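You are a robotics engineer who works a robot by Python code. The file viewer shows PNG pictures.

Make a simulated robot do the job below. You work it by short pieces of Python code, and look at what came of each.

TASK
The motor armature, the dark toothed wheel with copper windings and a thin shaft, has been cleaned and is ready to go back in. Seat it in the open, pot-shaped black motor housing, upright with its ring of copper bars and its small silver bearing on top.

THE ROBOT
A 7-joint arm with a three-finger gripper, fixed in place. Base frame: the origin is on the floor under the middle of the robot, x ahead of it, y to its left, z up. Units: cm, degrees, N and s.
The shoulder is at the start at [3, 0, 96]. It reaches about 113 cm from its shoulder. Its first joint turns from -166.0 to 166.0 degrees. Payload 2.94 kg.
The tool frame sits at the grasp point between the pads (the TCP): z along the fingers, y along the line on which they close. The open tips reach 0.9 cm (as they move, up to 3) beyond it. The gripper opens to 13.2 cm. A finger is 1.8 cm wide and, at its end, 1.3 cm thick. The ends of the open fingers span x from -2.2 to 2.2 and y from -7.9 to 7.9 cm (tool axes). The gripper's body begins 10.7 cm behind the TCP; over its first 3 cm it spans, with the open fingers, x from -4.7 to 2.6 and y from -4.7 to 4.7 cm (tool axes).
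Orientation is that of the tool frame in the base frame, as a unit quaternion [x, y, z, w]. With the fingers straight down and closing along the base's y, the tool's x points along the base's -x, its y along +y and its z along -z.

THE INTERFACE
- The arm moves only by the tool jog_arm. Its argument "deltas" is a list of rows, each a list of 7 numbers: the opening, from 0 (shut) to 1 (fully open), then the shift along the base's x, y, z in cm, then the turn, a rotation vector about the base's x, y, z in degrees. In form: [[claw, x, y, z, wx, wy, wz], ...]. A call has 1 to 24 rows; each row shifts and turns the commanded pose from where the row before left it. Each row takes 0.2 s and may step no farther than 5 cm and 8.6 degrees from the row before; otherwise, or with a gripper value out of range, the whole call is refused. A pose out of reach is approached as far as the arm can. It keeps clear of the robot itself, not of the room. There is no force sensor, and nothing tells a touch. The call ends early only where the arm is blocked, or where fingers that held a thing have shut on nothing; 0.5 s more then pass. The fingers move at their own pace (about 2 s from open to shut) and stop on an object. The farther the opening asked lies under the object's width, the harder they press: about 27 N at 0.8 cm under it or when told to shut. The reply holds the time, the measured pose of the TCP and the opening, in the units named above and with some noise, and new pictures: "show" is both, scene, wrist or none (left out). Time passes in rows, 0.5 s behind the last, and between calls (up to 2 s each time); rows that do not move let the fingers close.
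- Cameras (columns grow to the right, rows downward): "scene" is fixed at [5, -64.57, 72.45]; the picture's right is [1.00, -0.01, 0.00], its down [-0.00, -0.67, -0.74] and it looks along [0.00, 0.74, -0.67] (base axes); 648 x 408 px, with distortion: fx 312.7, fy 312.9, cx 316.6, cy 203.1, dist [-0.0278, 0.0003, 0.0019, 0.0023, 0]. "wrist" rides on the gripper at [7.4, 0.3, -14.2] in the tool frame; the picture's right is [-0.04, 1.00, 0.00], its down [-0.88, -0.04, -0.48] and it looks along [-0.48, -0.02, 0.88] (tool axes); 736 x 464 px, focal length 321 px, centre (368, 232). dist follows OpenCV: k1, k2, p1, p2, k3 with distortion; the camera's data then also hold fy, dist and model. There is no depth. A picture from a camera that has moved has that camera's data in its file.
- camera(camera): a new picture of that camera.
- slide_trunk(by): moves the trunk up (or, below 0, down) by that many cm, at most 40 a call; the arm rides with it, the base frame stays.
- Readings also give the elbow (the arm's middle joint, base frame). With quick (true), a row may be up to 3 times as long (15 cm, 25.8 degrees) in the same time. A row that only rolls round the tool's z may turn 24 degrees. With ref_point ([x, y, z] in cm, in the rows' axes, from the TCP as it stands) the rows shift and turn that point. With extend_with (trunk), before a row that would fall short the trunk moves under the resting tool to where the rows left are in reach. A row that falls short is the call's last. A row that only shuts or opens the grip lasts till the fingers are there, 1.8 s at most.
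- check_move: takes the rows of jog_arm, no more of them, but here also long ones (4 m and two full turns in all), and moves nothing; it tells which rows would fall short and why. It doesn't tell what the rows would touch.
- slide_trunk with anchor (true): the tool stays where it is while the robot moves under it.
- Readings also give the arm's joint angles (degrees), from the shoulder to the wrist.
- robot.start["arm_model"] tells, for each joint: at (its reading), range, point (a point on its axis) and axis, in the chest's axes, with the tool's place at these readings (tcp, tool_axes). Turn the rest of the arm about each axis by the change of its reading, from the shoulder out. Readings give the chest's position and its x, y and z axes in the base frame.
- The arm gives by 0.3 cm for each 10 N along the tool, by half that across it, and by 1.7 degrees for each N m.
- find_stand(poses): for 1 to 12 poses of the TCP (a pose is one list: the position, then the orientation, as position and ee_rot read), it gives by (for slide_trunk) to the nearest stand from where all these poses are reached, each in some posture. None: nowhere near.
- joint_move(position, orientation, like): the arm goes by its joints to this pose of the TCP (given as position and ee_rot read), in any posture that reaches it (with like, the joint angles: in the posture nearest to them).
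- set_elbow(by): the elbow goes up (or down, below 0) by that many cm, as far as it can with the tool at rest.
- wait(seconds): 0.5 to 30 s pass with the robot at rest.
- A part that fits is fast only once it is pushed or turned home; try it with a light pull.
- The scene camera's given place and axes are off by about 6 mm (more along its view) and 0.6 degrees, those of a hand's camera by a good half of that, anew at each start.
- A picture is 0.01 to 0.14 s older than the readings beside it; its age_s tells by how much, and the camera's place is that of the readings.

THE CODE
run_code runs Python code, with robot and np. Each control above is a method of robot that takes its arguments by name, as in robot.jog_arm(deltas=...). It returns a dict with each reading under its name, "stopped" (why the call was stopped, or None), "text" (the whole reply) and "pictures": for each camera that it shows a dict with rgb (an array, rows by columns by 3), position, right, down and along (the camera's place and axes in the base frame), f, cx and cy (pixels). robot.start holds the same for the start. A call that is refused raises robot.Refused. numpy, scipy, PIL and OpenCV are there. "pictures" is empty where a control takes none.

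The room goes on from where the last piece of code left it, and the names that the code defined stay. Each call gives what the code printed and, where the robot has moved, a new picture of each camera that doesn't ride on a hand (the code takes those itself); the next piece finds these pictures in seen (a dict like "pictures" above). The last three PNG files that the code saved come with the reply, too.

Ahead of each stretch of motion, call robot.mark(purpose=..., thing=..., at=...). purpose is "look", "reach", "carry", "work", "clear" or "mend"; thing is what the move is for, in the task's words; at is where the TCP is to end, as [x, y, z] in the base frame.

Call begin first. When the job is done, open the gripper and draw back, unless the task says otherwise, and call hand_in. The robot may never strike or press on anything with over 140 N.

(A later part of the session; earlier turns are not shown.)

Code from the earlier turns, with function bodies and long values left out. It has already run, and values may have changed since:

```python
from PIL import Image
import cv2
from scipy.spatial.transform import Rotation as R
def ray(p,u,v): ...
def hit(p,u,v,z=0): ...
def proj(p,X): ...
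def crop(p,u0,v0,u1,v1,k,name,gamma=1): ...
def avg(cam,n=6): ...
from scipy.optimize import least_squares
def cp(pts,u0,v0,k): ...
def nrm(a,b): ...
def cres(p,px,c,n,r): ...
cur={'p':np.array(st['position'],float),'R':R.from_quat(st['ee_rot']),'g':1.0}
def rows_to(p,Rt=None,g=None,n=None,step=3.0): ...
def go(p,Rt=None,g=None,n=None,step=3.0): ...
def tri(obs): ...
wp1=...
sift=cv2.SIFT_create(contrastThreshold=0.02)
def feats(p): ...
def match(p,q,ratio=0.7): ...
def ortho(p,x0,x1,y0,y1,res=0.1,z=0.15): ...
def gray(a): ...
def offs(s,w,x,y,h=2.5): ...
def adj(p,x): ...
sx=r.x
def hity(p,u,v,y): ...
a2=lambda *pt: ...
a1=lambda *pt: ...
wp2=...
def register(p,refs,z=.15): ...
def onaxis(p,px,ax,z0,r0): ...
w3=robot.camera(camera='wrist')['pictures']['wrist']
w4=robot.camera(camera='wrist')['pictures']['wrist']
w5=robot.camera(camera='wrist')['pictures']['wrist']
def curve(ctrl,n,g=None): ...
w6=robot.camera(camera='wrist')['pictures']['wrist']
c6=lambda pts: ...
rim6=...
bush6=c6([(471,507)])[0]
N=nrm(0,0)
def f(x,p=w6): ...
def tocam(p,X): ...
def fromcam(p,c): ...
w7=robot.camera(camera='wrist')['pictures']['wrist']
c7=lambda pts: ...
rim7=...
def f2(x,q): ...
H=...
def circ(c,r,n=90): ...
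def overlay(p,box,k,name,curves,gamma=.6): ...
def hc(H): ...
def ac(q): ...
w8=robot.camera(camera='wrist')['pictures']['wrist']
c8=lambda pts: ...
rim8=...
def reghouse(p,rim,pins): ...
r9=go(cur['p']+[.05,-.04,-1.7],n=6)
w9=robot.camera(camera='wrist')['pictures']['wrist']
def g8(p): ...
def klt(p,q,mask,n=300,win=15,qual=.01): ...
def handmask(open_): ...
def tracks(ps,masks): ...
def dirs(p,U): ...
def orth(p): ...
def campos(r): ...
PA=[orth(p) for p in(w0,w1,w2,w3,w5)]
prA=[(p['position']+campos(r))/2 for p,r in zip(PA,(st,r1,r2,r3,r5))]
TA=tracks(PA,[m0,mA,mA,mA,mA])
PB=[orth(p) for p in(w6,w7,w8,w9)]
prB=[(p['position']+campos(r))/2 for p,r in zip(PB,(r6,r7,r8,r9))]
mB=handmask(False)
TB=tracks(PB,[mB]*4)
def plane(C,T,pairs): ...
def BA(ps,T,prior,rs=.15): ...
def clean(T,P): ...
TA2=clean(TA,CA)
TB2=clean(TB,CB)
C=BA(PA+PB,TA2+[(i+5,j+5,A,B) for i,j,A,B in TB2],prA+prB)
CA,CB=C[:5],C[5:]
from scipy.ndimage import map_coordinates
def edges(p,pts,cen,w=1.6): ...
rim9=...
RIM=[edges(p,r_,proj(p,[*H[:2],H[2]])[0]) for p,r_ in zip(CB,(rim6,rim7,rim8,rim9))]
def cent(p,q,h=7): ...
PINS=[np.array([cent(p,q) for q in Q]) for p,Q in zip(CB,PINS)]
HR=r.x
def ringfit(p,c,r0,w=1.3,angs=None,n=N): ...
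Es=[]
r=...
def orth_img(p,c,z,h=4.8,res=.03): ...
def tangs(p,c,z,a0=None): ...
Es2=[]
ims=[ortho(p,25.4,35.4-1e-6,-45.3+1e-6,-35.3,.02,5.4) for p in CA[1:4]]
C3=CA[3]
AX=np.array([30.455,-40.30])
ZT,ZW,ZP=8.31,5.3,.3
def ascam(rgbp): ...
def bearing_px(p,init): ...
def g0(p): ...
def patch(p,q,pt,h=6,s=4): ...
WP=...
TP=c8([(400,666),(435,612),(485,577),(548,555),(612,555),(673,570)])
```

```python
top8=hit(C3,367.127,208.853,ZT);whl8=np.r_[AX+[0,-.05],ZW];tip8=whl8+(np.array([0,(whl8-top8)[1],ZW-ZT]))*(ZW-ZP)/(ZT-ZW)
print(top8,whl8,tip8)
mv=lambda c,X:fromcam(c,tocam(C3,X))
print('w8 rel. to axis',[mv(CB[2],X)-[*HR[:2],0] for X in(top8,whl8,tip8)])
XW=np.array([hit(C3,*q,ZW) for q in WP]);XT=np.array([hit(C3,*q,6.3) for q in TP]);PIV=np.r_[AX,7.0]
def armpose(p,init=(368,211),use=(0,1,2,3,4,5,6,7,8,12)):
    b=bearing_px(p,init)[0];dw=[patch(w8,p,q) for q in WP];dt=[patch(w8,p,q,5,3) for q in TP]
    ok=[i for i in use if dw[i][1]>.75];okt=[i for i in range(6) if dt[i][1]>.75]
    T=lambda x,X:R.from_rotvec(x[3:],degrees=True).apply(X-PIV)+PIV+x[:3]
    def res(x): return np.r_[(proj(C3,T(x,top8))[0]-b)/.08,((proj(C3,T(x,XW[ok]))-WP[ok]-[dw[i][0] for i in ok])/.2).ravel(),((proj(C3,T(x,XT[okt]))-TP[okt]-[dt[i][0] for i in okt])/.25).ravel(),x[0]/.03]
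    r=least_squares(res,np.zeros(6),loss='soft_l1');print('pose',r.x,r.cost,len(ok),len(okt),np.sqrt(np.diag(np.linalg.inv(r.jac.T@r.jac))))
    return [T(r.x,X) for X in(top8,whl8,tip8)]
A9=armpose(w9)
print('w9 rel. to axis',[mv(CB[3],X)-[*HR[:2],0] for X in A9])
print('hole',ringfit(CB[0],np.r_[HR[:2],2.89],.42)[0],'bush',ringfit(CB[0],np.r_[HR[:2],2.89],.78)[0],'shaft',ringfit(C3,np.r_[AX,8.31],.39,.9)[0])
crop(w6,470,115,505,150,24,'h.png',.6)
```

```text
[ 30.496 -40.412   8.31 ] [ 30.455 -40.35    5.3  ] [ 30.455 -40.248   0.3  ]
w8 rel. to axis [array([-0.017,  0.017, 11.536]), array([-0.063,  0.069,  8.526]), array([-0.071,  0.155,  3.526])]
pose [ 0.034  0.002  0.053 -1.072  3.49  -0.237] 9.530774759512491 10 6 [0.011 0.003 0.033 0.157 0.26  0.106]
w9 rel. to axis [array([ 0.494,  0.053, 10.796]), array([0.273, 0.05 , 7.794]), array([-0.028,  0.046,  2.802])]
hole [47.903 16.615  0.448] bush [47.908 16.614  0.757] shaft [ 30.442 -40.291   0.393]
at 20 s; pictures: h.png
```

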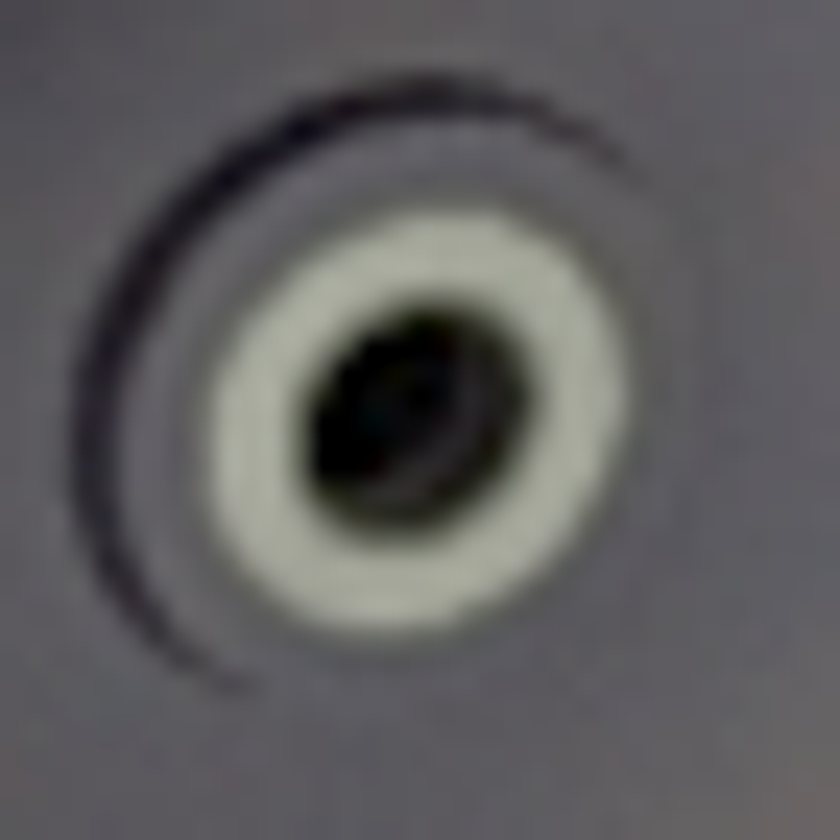

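```python
PINX=np.array([tri([(p,Q[k]) for p,Q in zip(CB,PINS)])[0] for k in(0,1)])
# static 3D points for pose finding
def pts3d():
    F6=sift.detectAndCompute(g8(CB[0]),mB);out=[];des=[]
    for c in CB[2:]:
        F=sift.detectAndCompute(g8(c),mB)
        for a,b in cv2.BFMatcher().knnMatch(F[1],F6[1],k=2):
            if a.distance<.8*b.distance:
                u=np.array(F[0][a.queryIdx].pt)-.25;X,e=tri([(c,u),(CB[0],np.array(F6[0][a.trainIdx].pt)-.25)])
                if e[0]<.03 and -.5<X[2]<5: out.append(hit(c,*u,X[2]));des.append(F[1][a.queryIdx])
        for k,d in zip(*F):
            u=np.array(k.pt)-.25
            if 505<u[0]<625 and u[1]<290 or (u[0]>560 and 290<u[1]<345): out.append(hit(c,*u,0.05));des.append(d)
    return np.array(out),np.array(des)
X3,D3=pts3d()
def locate(p,r):
    p=adj(orth(p),np.r_[0,0,0,.102,-.09,.167]);p['position']=(p['position']+campos(r))/2
    F=sift.detectAndCompute(g8(p),mB);m=[a for a,b in cv2.BFMatcher().knnMatch(D3,F[1],k=2) if a.distance<.75*b.distance]
    X=X3[[a.queryIdx for a in m]];U=np.array([F[0][a.trainIdx].pt for a in m])-.25;ok=np.linalg.norm(proj(p,X)-U,axis=1)<7;X,U=X[ok],U[ok];x=np.zeros(6)
    for l in('soft_l1','cauchy'): x=least_squares(lambda x:np.r_[((proj(adj(p,x),X)-U)/.3).ravel(),x[:3]/.2,x[3:]/.2],x,loss=l).x
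    q=adj(p,x);h,_=ringfit(q,HR[:3],HR[3],1.6,np.r_[75:120:8,142:285:8]);pins=np.array([hit(q,*cent(q,u),z) for u,z in zip(proj(q,PINX),PINX[:,2])])
    print('cam',q['position'],len(X),'housing',h-HR[[0,1,3]],'pins',(pins-PINX)[:,:2].mean(0));return q
def look(r,init=(367.5,210)):
    p=robot.camera(camera='wrist')['pictures']['wrist'];q=locate(p,r);A=armpose(p,init)
    print('top/wheel/tip',[mv(q,X)-[*HR[:2],0] for X in A]);print('cam - cmd',q['position']-cur['p'],'free:',CB[2]['position']-[48.46,16.54,12.8],CB[1]['position']-[48.5,16.6,17.5])
    crop(p,270,70,490,250,6,'b.png',.5);return q
_=locate(w9,r9)
robot.mark(purpose='mend',thing='motor armature',at=[48.4,16.45,11.9])
r10=go(cur['p']+[0,-.08,.7],n=4)
q10=look(r10)
```

```text
cam [41.285 16.947 26.226] 432 housing [ 0.015 -0.005  0.007] pins [ 0.015 -0.001]
clock: 20.9
position: [48.66, 16.64, 12.11]
ee_rot: [0.002, 1.0, -0.001, 0.001]
grip_width: 3.38
joint angles: [-19.7, 107.0, -3.3, 73.7, 8.3, 2.3, 11.5]
elbow: [42.76, 14.18, 80.29]
joints allow a turn about the tool's z of: [160.0, -200.0]
trunk travel left (down, up): [-2.3, 51.7]
chest position: [0.25, 0.72, 95.99]
chest axes: [[1.0, 0.0, -0.002], [-0.0001, 1.0, -0.0077], [0.002, 0.0077, 1.0]]
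cam [41.163 16.85  26.219] 346 housing [ 0.035 -0.01   0.01 ] pins [ 0.029 -0.004]
pose [ 0.029  0.003  0.068 -1.002  2.989 -0.341] 11.201212095049634 10 6 [0.011 0.003 0.032 0.15  0.254 0.104]
top/wheel/tip [array([ 0.387, -0.028, 10.818]), array([ 0.198, -0.021,  7.813]), array([-0.048, -0.01 ,  2.818])]
cam - cmd [-7.347  0.43  14.419] free: [-7.535  0.403 14.234] [-7.524  0.377 14.303]
at 21 s; pictures: scene, b.png
```

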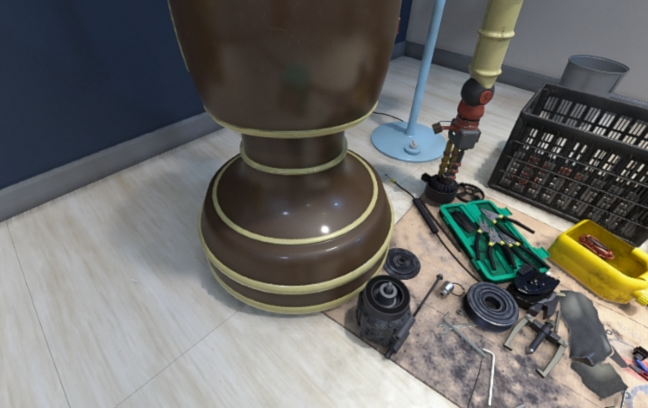

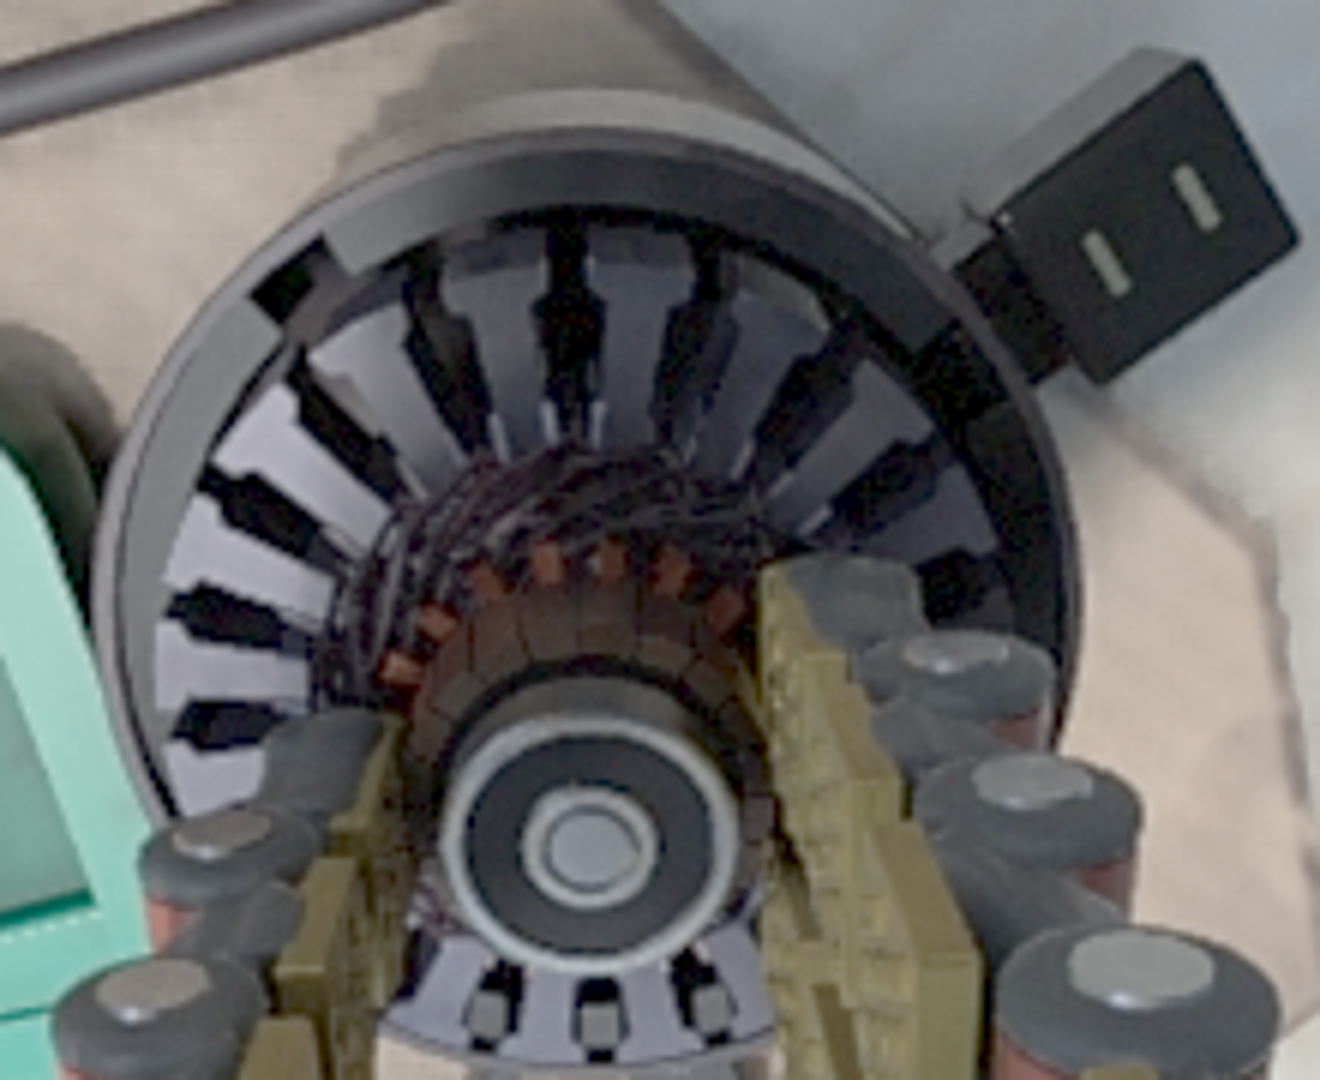

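```python
robot.mark(purpose='mend',thing='motor armature',at=[48.1,16.45,11.9])
r11=go(cur['p']+[-.487+.18,0,0],R.from_rotvec([0,-3,0],degrees=True)*cur['R'],n=7)
q11=look(r11)
```

```text
clock: 23.4
position: [48.01, 16.55, 11.8]
ee_rot: [0.0, 1.0, 0.005, 0.022]
grip_width: 3.38
joint angles: [-20.0, 97.2, 21.1, 58.3, -1.8, 0.6, 21.8]
elbow: [40.45, 13.71, 79.8]
joints allow a turn about the tool's z of: [140.0, -350.0]
trunk travel left (down, up): [-2.3, 51.7]
chest position: [0.37, 0.76, 96.93]
chest axes: [[1.0, -0.0001, -0.0025], [0.0, 1.0, -0.0079], [0.0025, 0.0079, 1.0]]
cam [39.982 16.594 25.761] 248 housing [-0.015 -0.023  0.008] pins [-0.206 -0.052]
pose [ 0.044 -0.     0.039 -0.723  2.855 -0.564] 10.622254587530772 10 6 [0.012 0.004 0.036 0.167 0.267 0.112]
top/wheel/tip [array([-0.16 , -0.167, 10.633]), array([-0.219, -0.122,  7.623]), array([-0.25 , -0.048,  2.622])]
cam - cmd [-8.221  0.174 13.961] free: [-7.535  0.403 14.234] [-7.524  0.377 14.303]
at 23 s; pictures: scene, b.png
```

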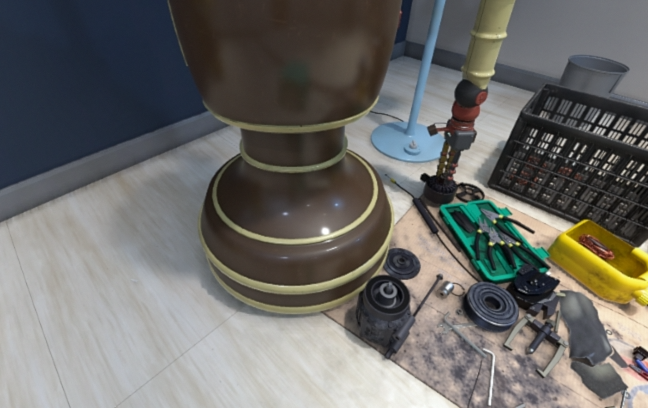

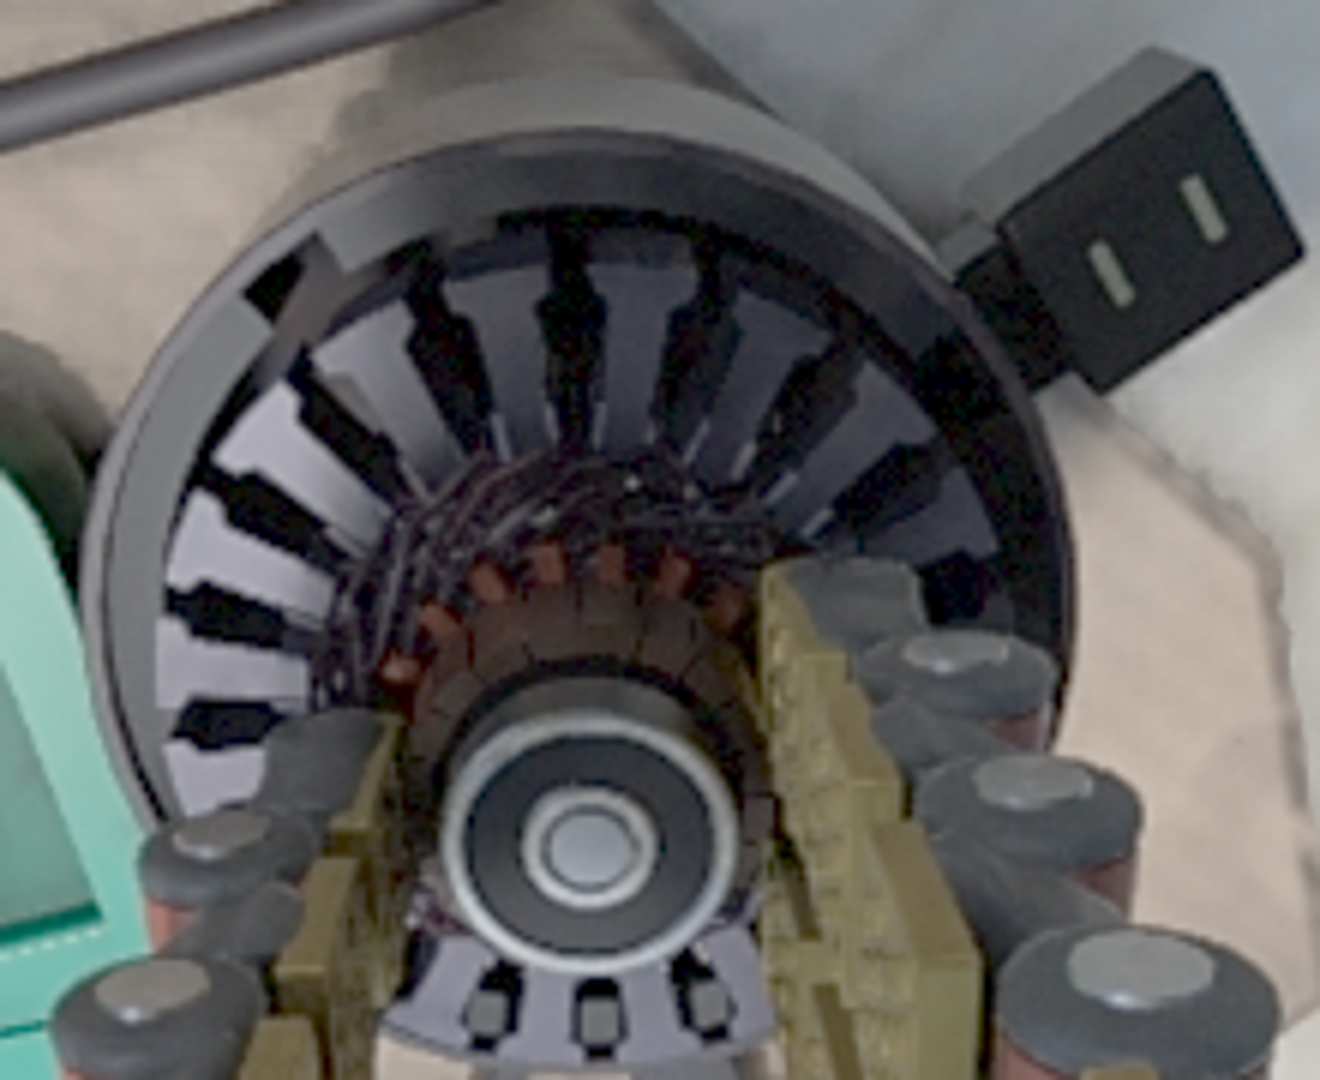

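```python
print(ringfit(q11,HR[:3]+[-.22,-.04,0],HR[3],1.6,np.r_[75:120:8,142:285:8])[0]-HR[[0,1,3]])
robot.mark(purpose='work',thing='motor armature',at=[48.0,16.55,10.3])
r12=go(cur['p']+[0,.05,-1.5],n=6)
q12=look(r12)
```

```text
[-0.26  -0.033 -0.013]
clock: 25.3
position: [48.07, 16.49, 10.46]
ee_rot: [0.0, 1.0, 0.001, 0.027]
grip_width: 3.38
joint angles: [-20.3, 97.3, 25.8, 51.9, -18.0, 2.0, 38.3]
elbow: [39.32, 13.34, 78.09]
joints allow a turn about the tool's z of: [140.0, -340.0]
trunk travel left (down, up): [-3.3, 50.7]
chest position: [0.23, 0.73, 96.66]
chest axes: [[1.0, 0.0, -0.0024], [0.0, 1.0, -0.0079], [0.0024, 0.0079, 1.0]]
cam [39.884 16.717 24.268] 167 housing [ 0.007 -0.003 -0.001] pins [-0.187 -0.057]
pose [ 0.04  -0.001  0.005 -1.229  2.888 -0.836] 20.733889061570522 10 5 [0.017 0.005 0.051 0.197 0.43  0.129]
top/wheel/tip [array([-0.128, -0.138,  9.176]), array([-0.163, -0.137,  6.165]), array([-0.153, -0.137,  1.164])]
cam - cmd [-8.319  0.247 13.968] free: [-7.535  0.403 14.234] [-7.524  0.377 14.303]
at 25 s; pictures: scene, b.png
```

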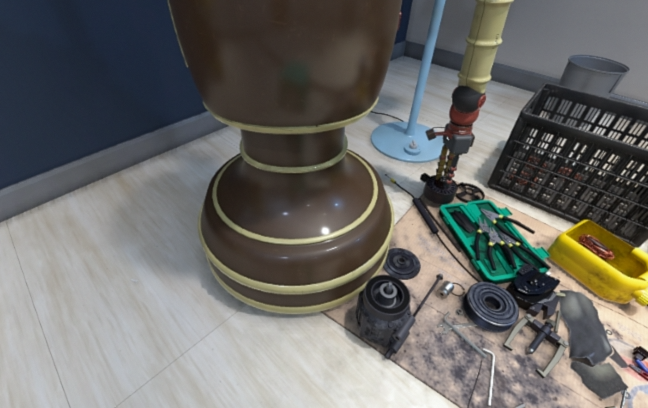

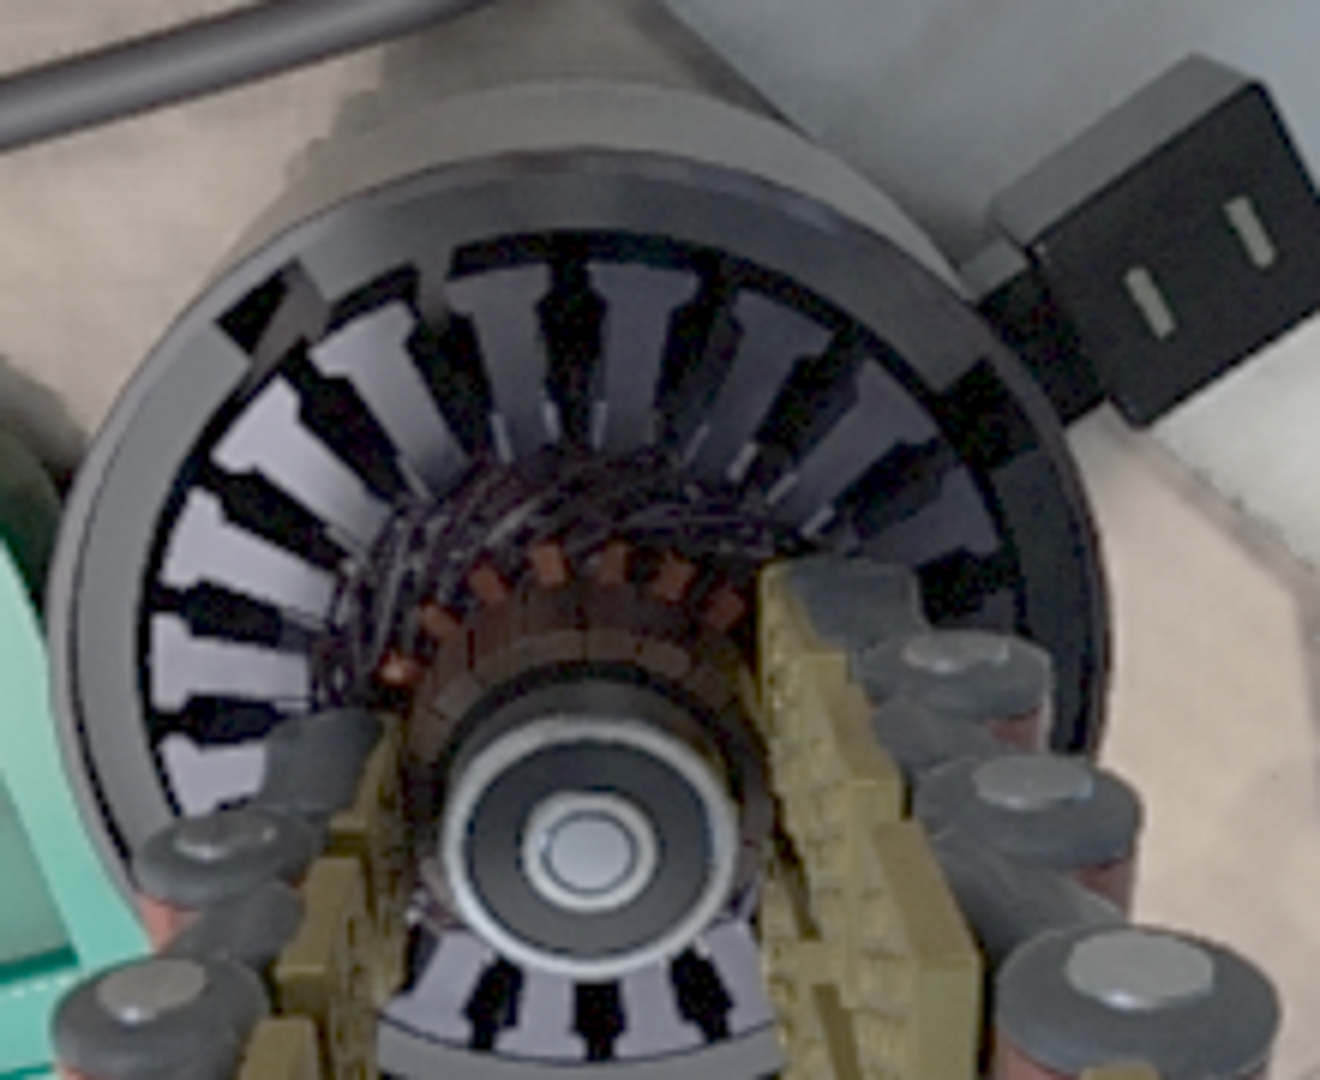

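```python
robot.mark(purpose='work',thing='motor armature',at=[48.0,16.55,9.6])
r13=go(cur['p']+[-.03,.03,-.8],n=5)
q13=look(r13)
```

```text
clock: 26.4
position: [48.01, 16.48, 9.82]
ee_rot: [0.0, 1.0, 0.001, 0.027]
grip_width: 3.38
joint angles: [-20.3, 99.2, 23.4, 52.3, -16.5, 2.0, 36.8]
elbow: [39.22, 13.4, 77.66]
joints allow a turn about the tool's z of: [140.0, -310.0]
trunk travel left (down, up): [-3.3, 50.7]
chest position: [0.2, 0.78, 96.66]
chest axes: [[1.0, 0.0, -0.0017], [0.0, 1.0, -0.0075], [0.0017, 0.0075, 1.0]]
cam [39.932 16.73  23.739] 158 housing [-0.006 -0.019  0.006] pins [-0.169 -0.028]
pose [ 0.046 -0.003 -0.011 -1.302  2.868 -0.868] 18.86085997815717 10 5 [0.016 0.005 0.045 0.192 0.37  0.146]
top/wheel/tip [array([-0.104, -0.102,  8.614]), array([-0.144, -0.101,  5.603]), array([-0.142, -0.101,  0.602])]
cam - cmd [-8.241  0.23  14.239] free: [-7.535  0.403 14.234] [-7.524  0.377 14.303]
at 26 s; pictures: scene, b.png
```

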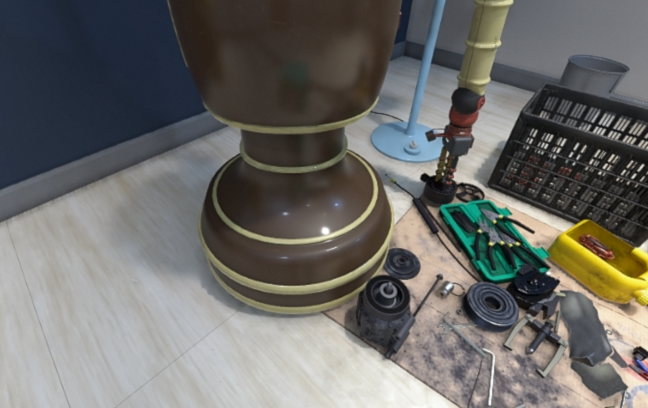

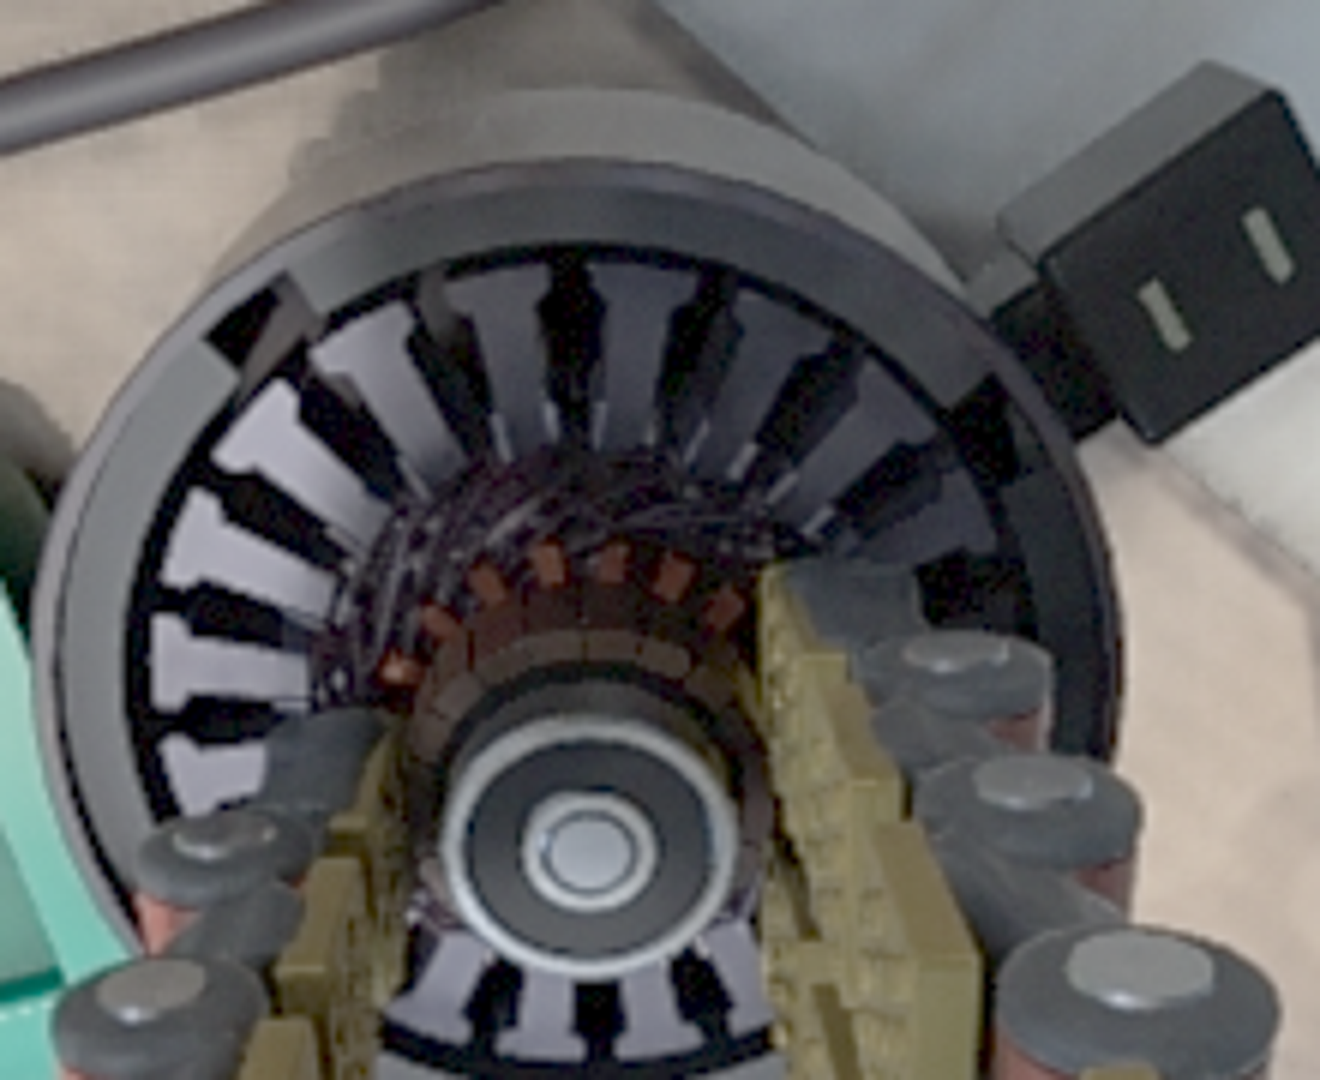

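```python
robot.mark(purpose='clear',thing='motor armature',at=[48.0,16.5,22])
r14=robot.jog_arm(deltas=[[.15,.03,0,.15,0,0,0],[.15,.02,0,.1,0,0,0],[.37,0,0,0,0,0,0]]);cur['p']=cur['p']+[.05,0,.25];cur['g']=.37
print(r14['text'])
if r14['grip_width']>4.4:
    r15=go(cur['p']+[0,0,12.2],n=8)
w15=robot.camera(camera='wrist')['pictures']['wrist']
crop(w15,0,0,736,464,2,'w.png',.75)
crop(w15,295,55,455,205,7,'b.png',.55)
s15=adj(robot.camera(camera='scene')['pictures']['scene'],sx)
crop(s15,410,140,490,220,12,'s.png',0.6)
```

```text
clock: 27.8
position: [48.04, 16.48, 9.79]
ee_rot: [0.0, 1.0, -0.001, 0.027]
grip_width: 4.91
joint angles: [-20.4, 99.2, 23.9, 51.5, -16.8, 2.5, 37.2]
elbow: [39.2, 12.99, 77.62]
joints allow a turn about the tool's z of: [140.0, -320.0]
trunk travel left (down, up): [-3.3, 50.7]
chest position: [0.23, 0.79, 96.64]
chest axes: [[1.0, 0.0, -0.0019], [0.0, 1.0, -0.0077], [0.0019, 0.0077, 1.0]]
clock: 29.9
position: [47.98, 16.57, 21.97]
ee_rot: [0.001, 1.0, -0.001, 0.025]
grip_width: 4.91
joint angles: [-20.4, 71.5, 46.3, 57.7, -23.8, 1.8, 44.2]
elbow: [39.49, 13.48, 89.93]
joints allow a turn about the tool's z of: [140.0, -350.0]
trunk travel left (down, up): [-2.3, 51.7]
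chest position: [0.23, 0.8, 96.64]
chest axes: [[1.0, 0.0, -0.002], [0.0, 1.0, -0.0077], [0.002, 0.0077, 1.0]]
at 30 s; pictures: scene, w.png, b.png, s.png
```

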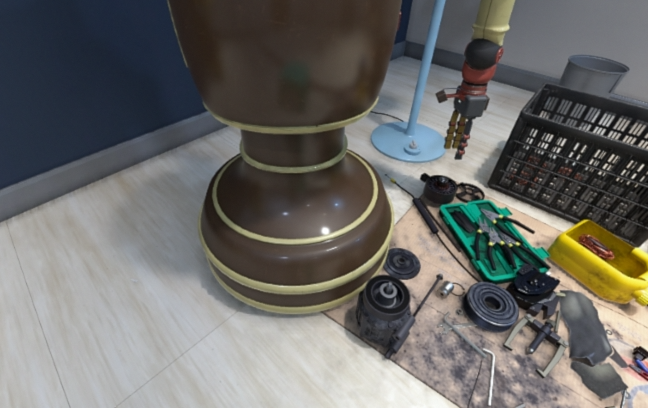

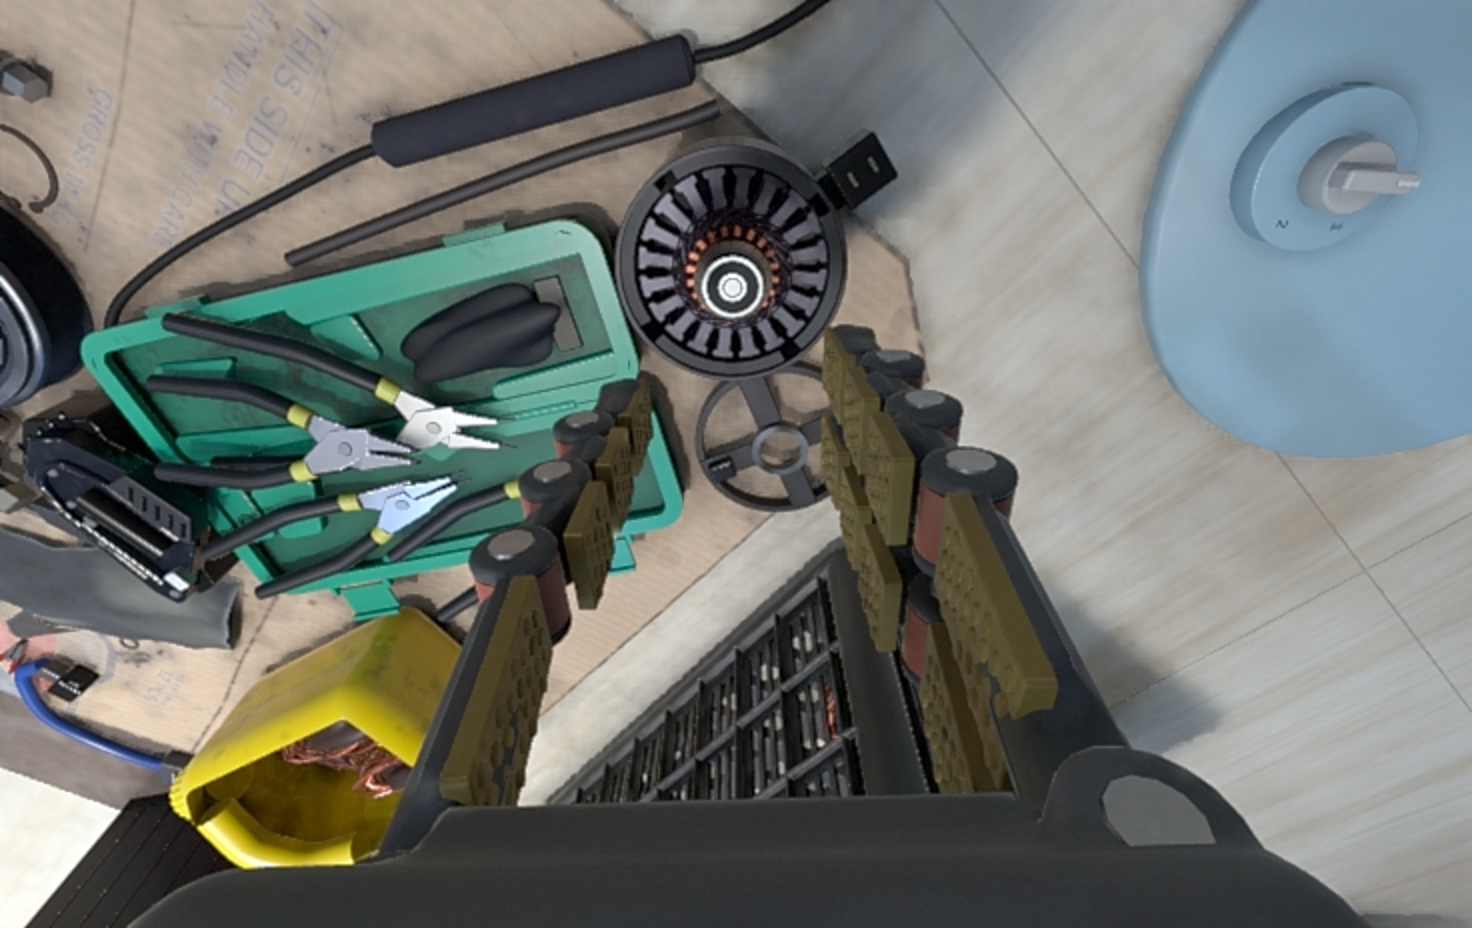

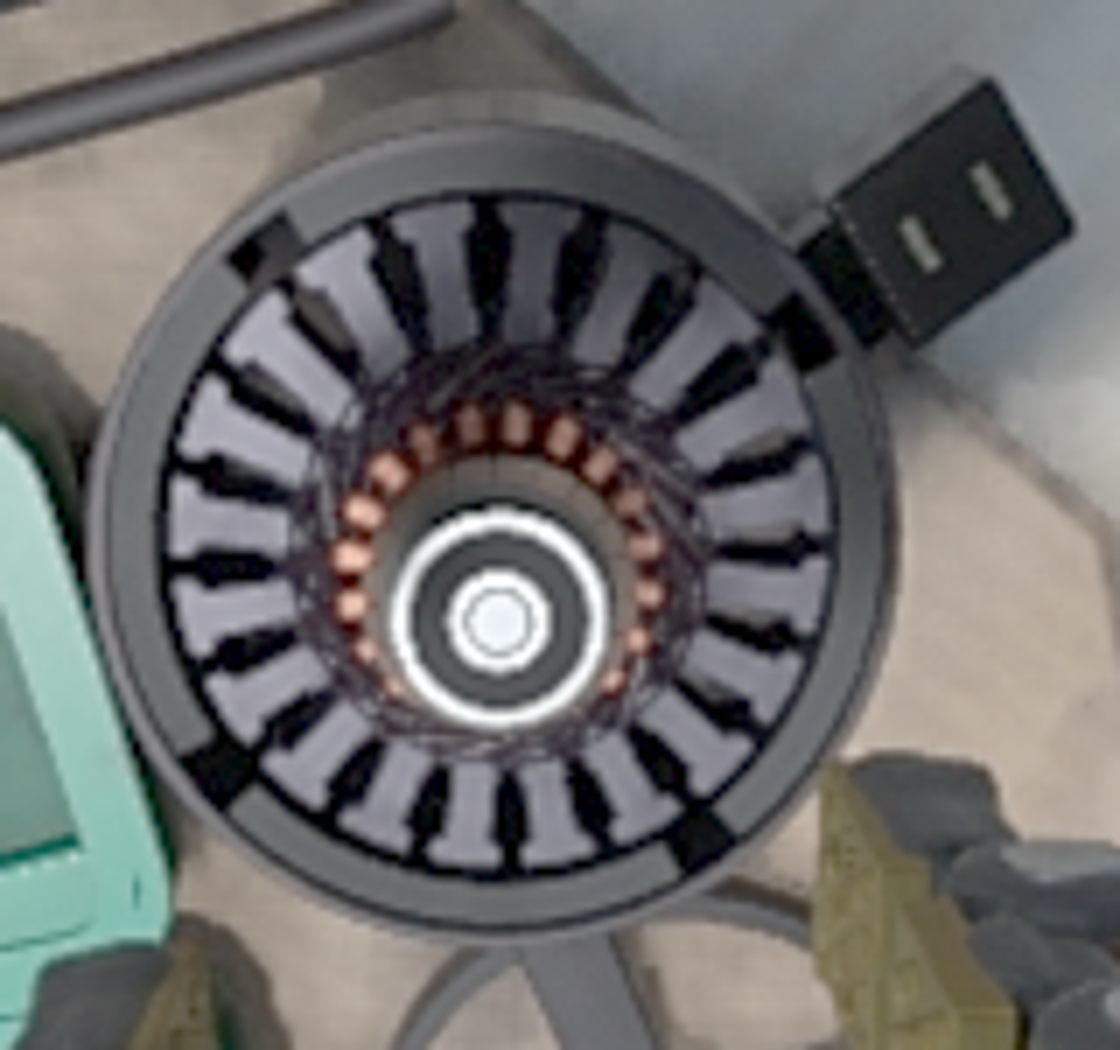

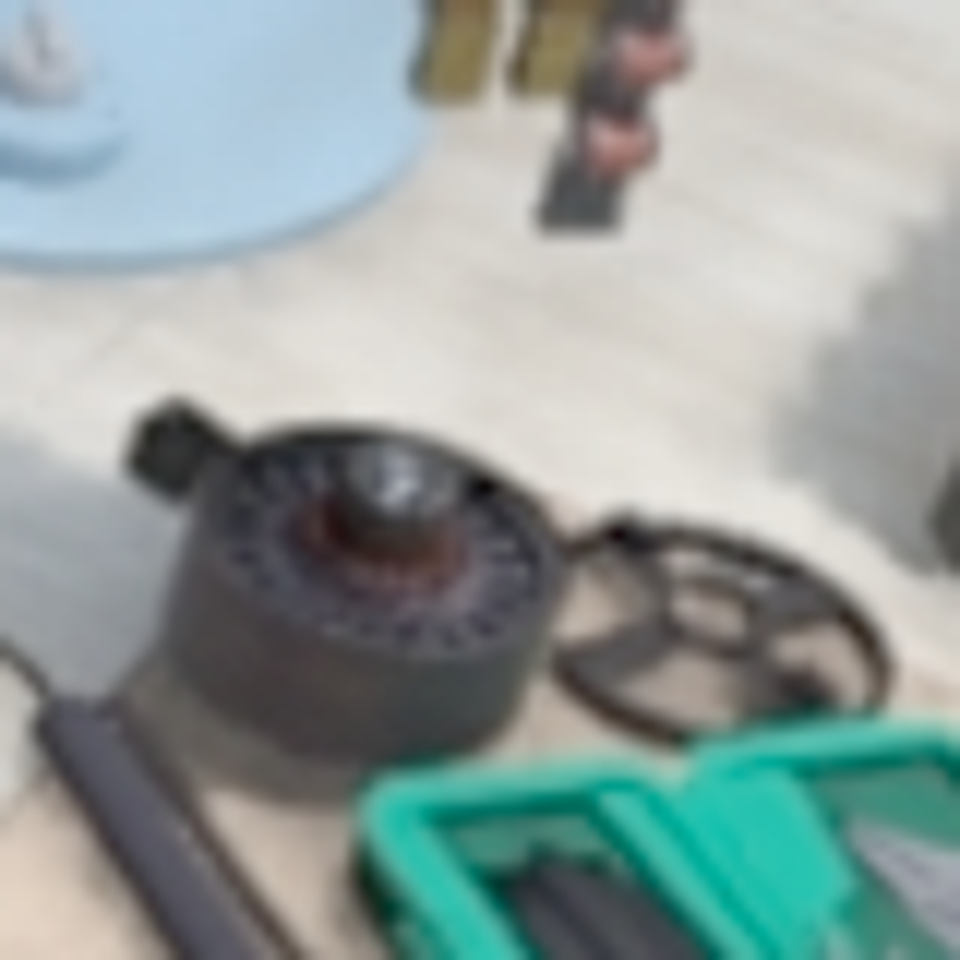

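Request:
hand_in()

```text
Handed in.
```

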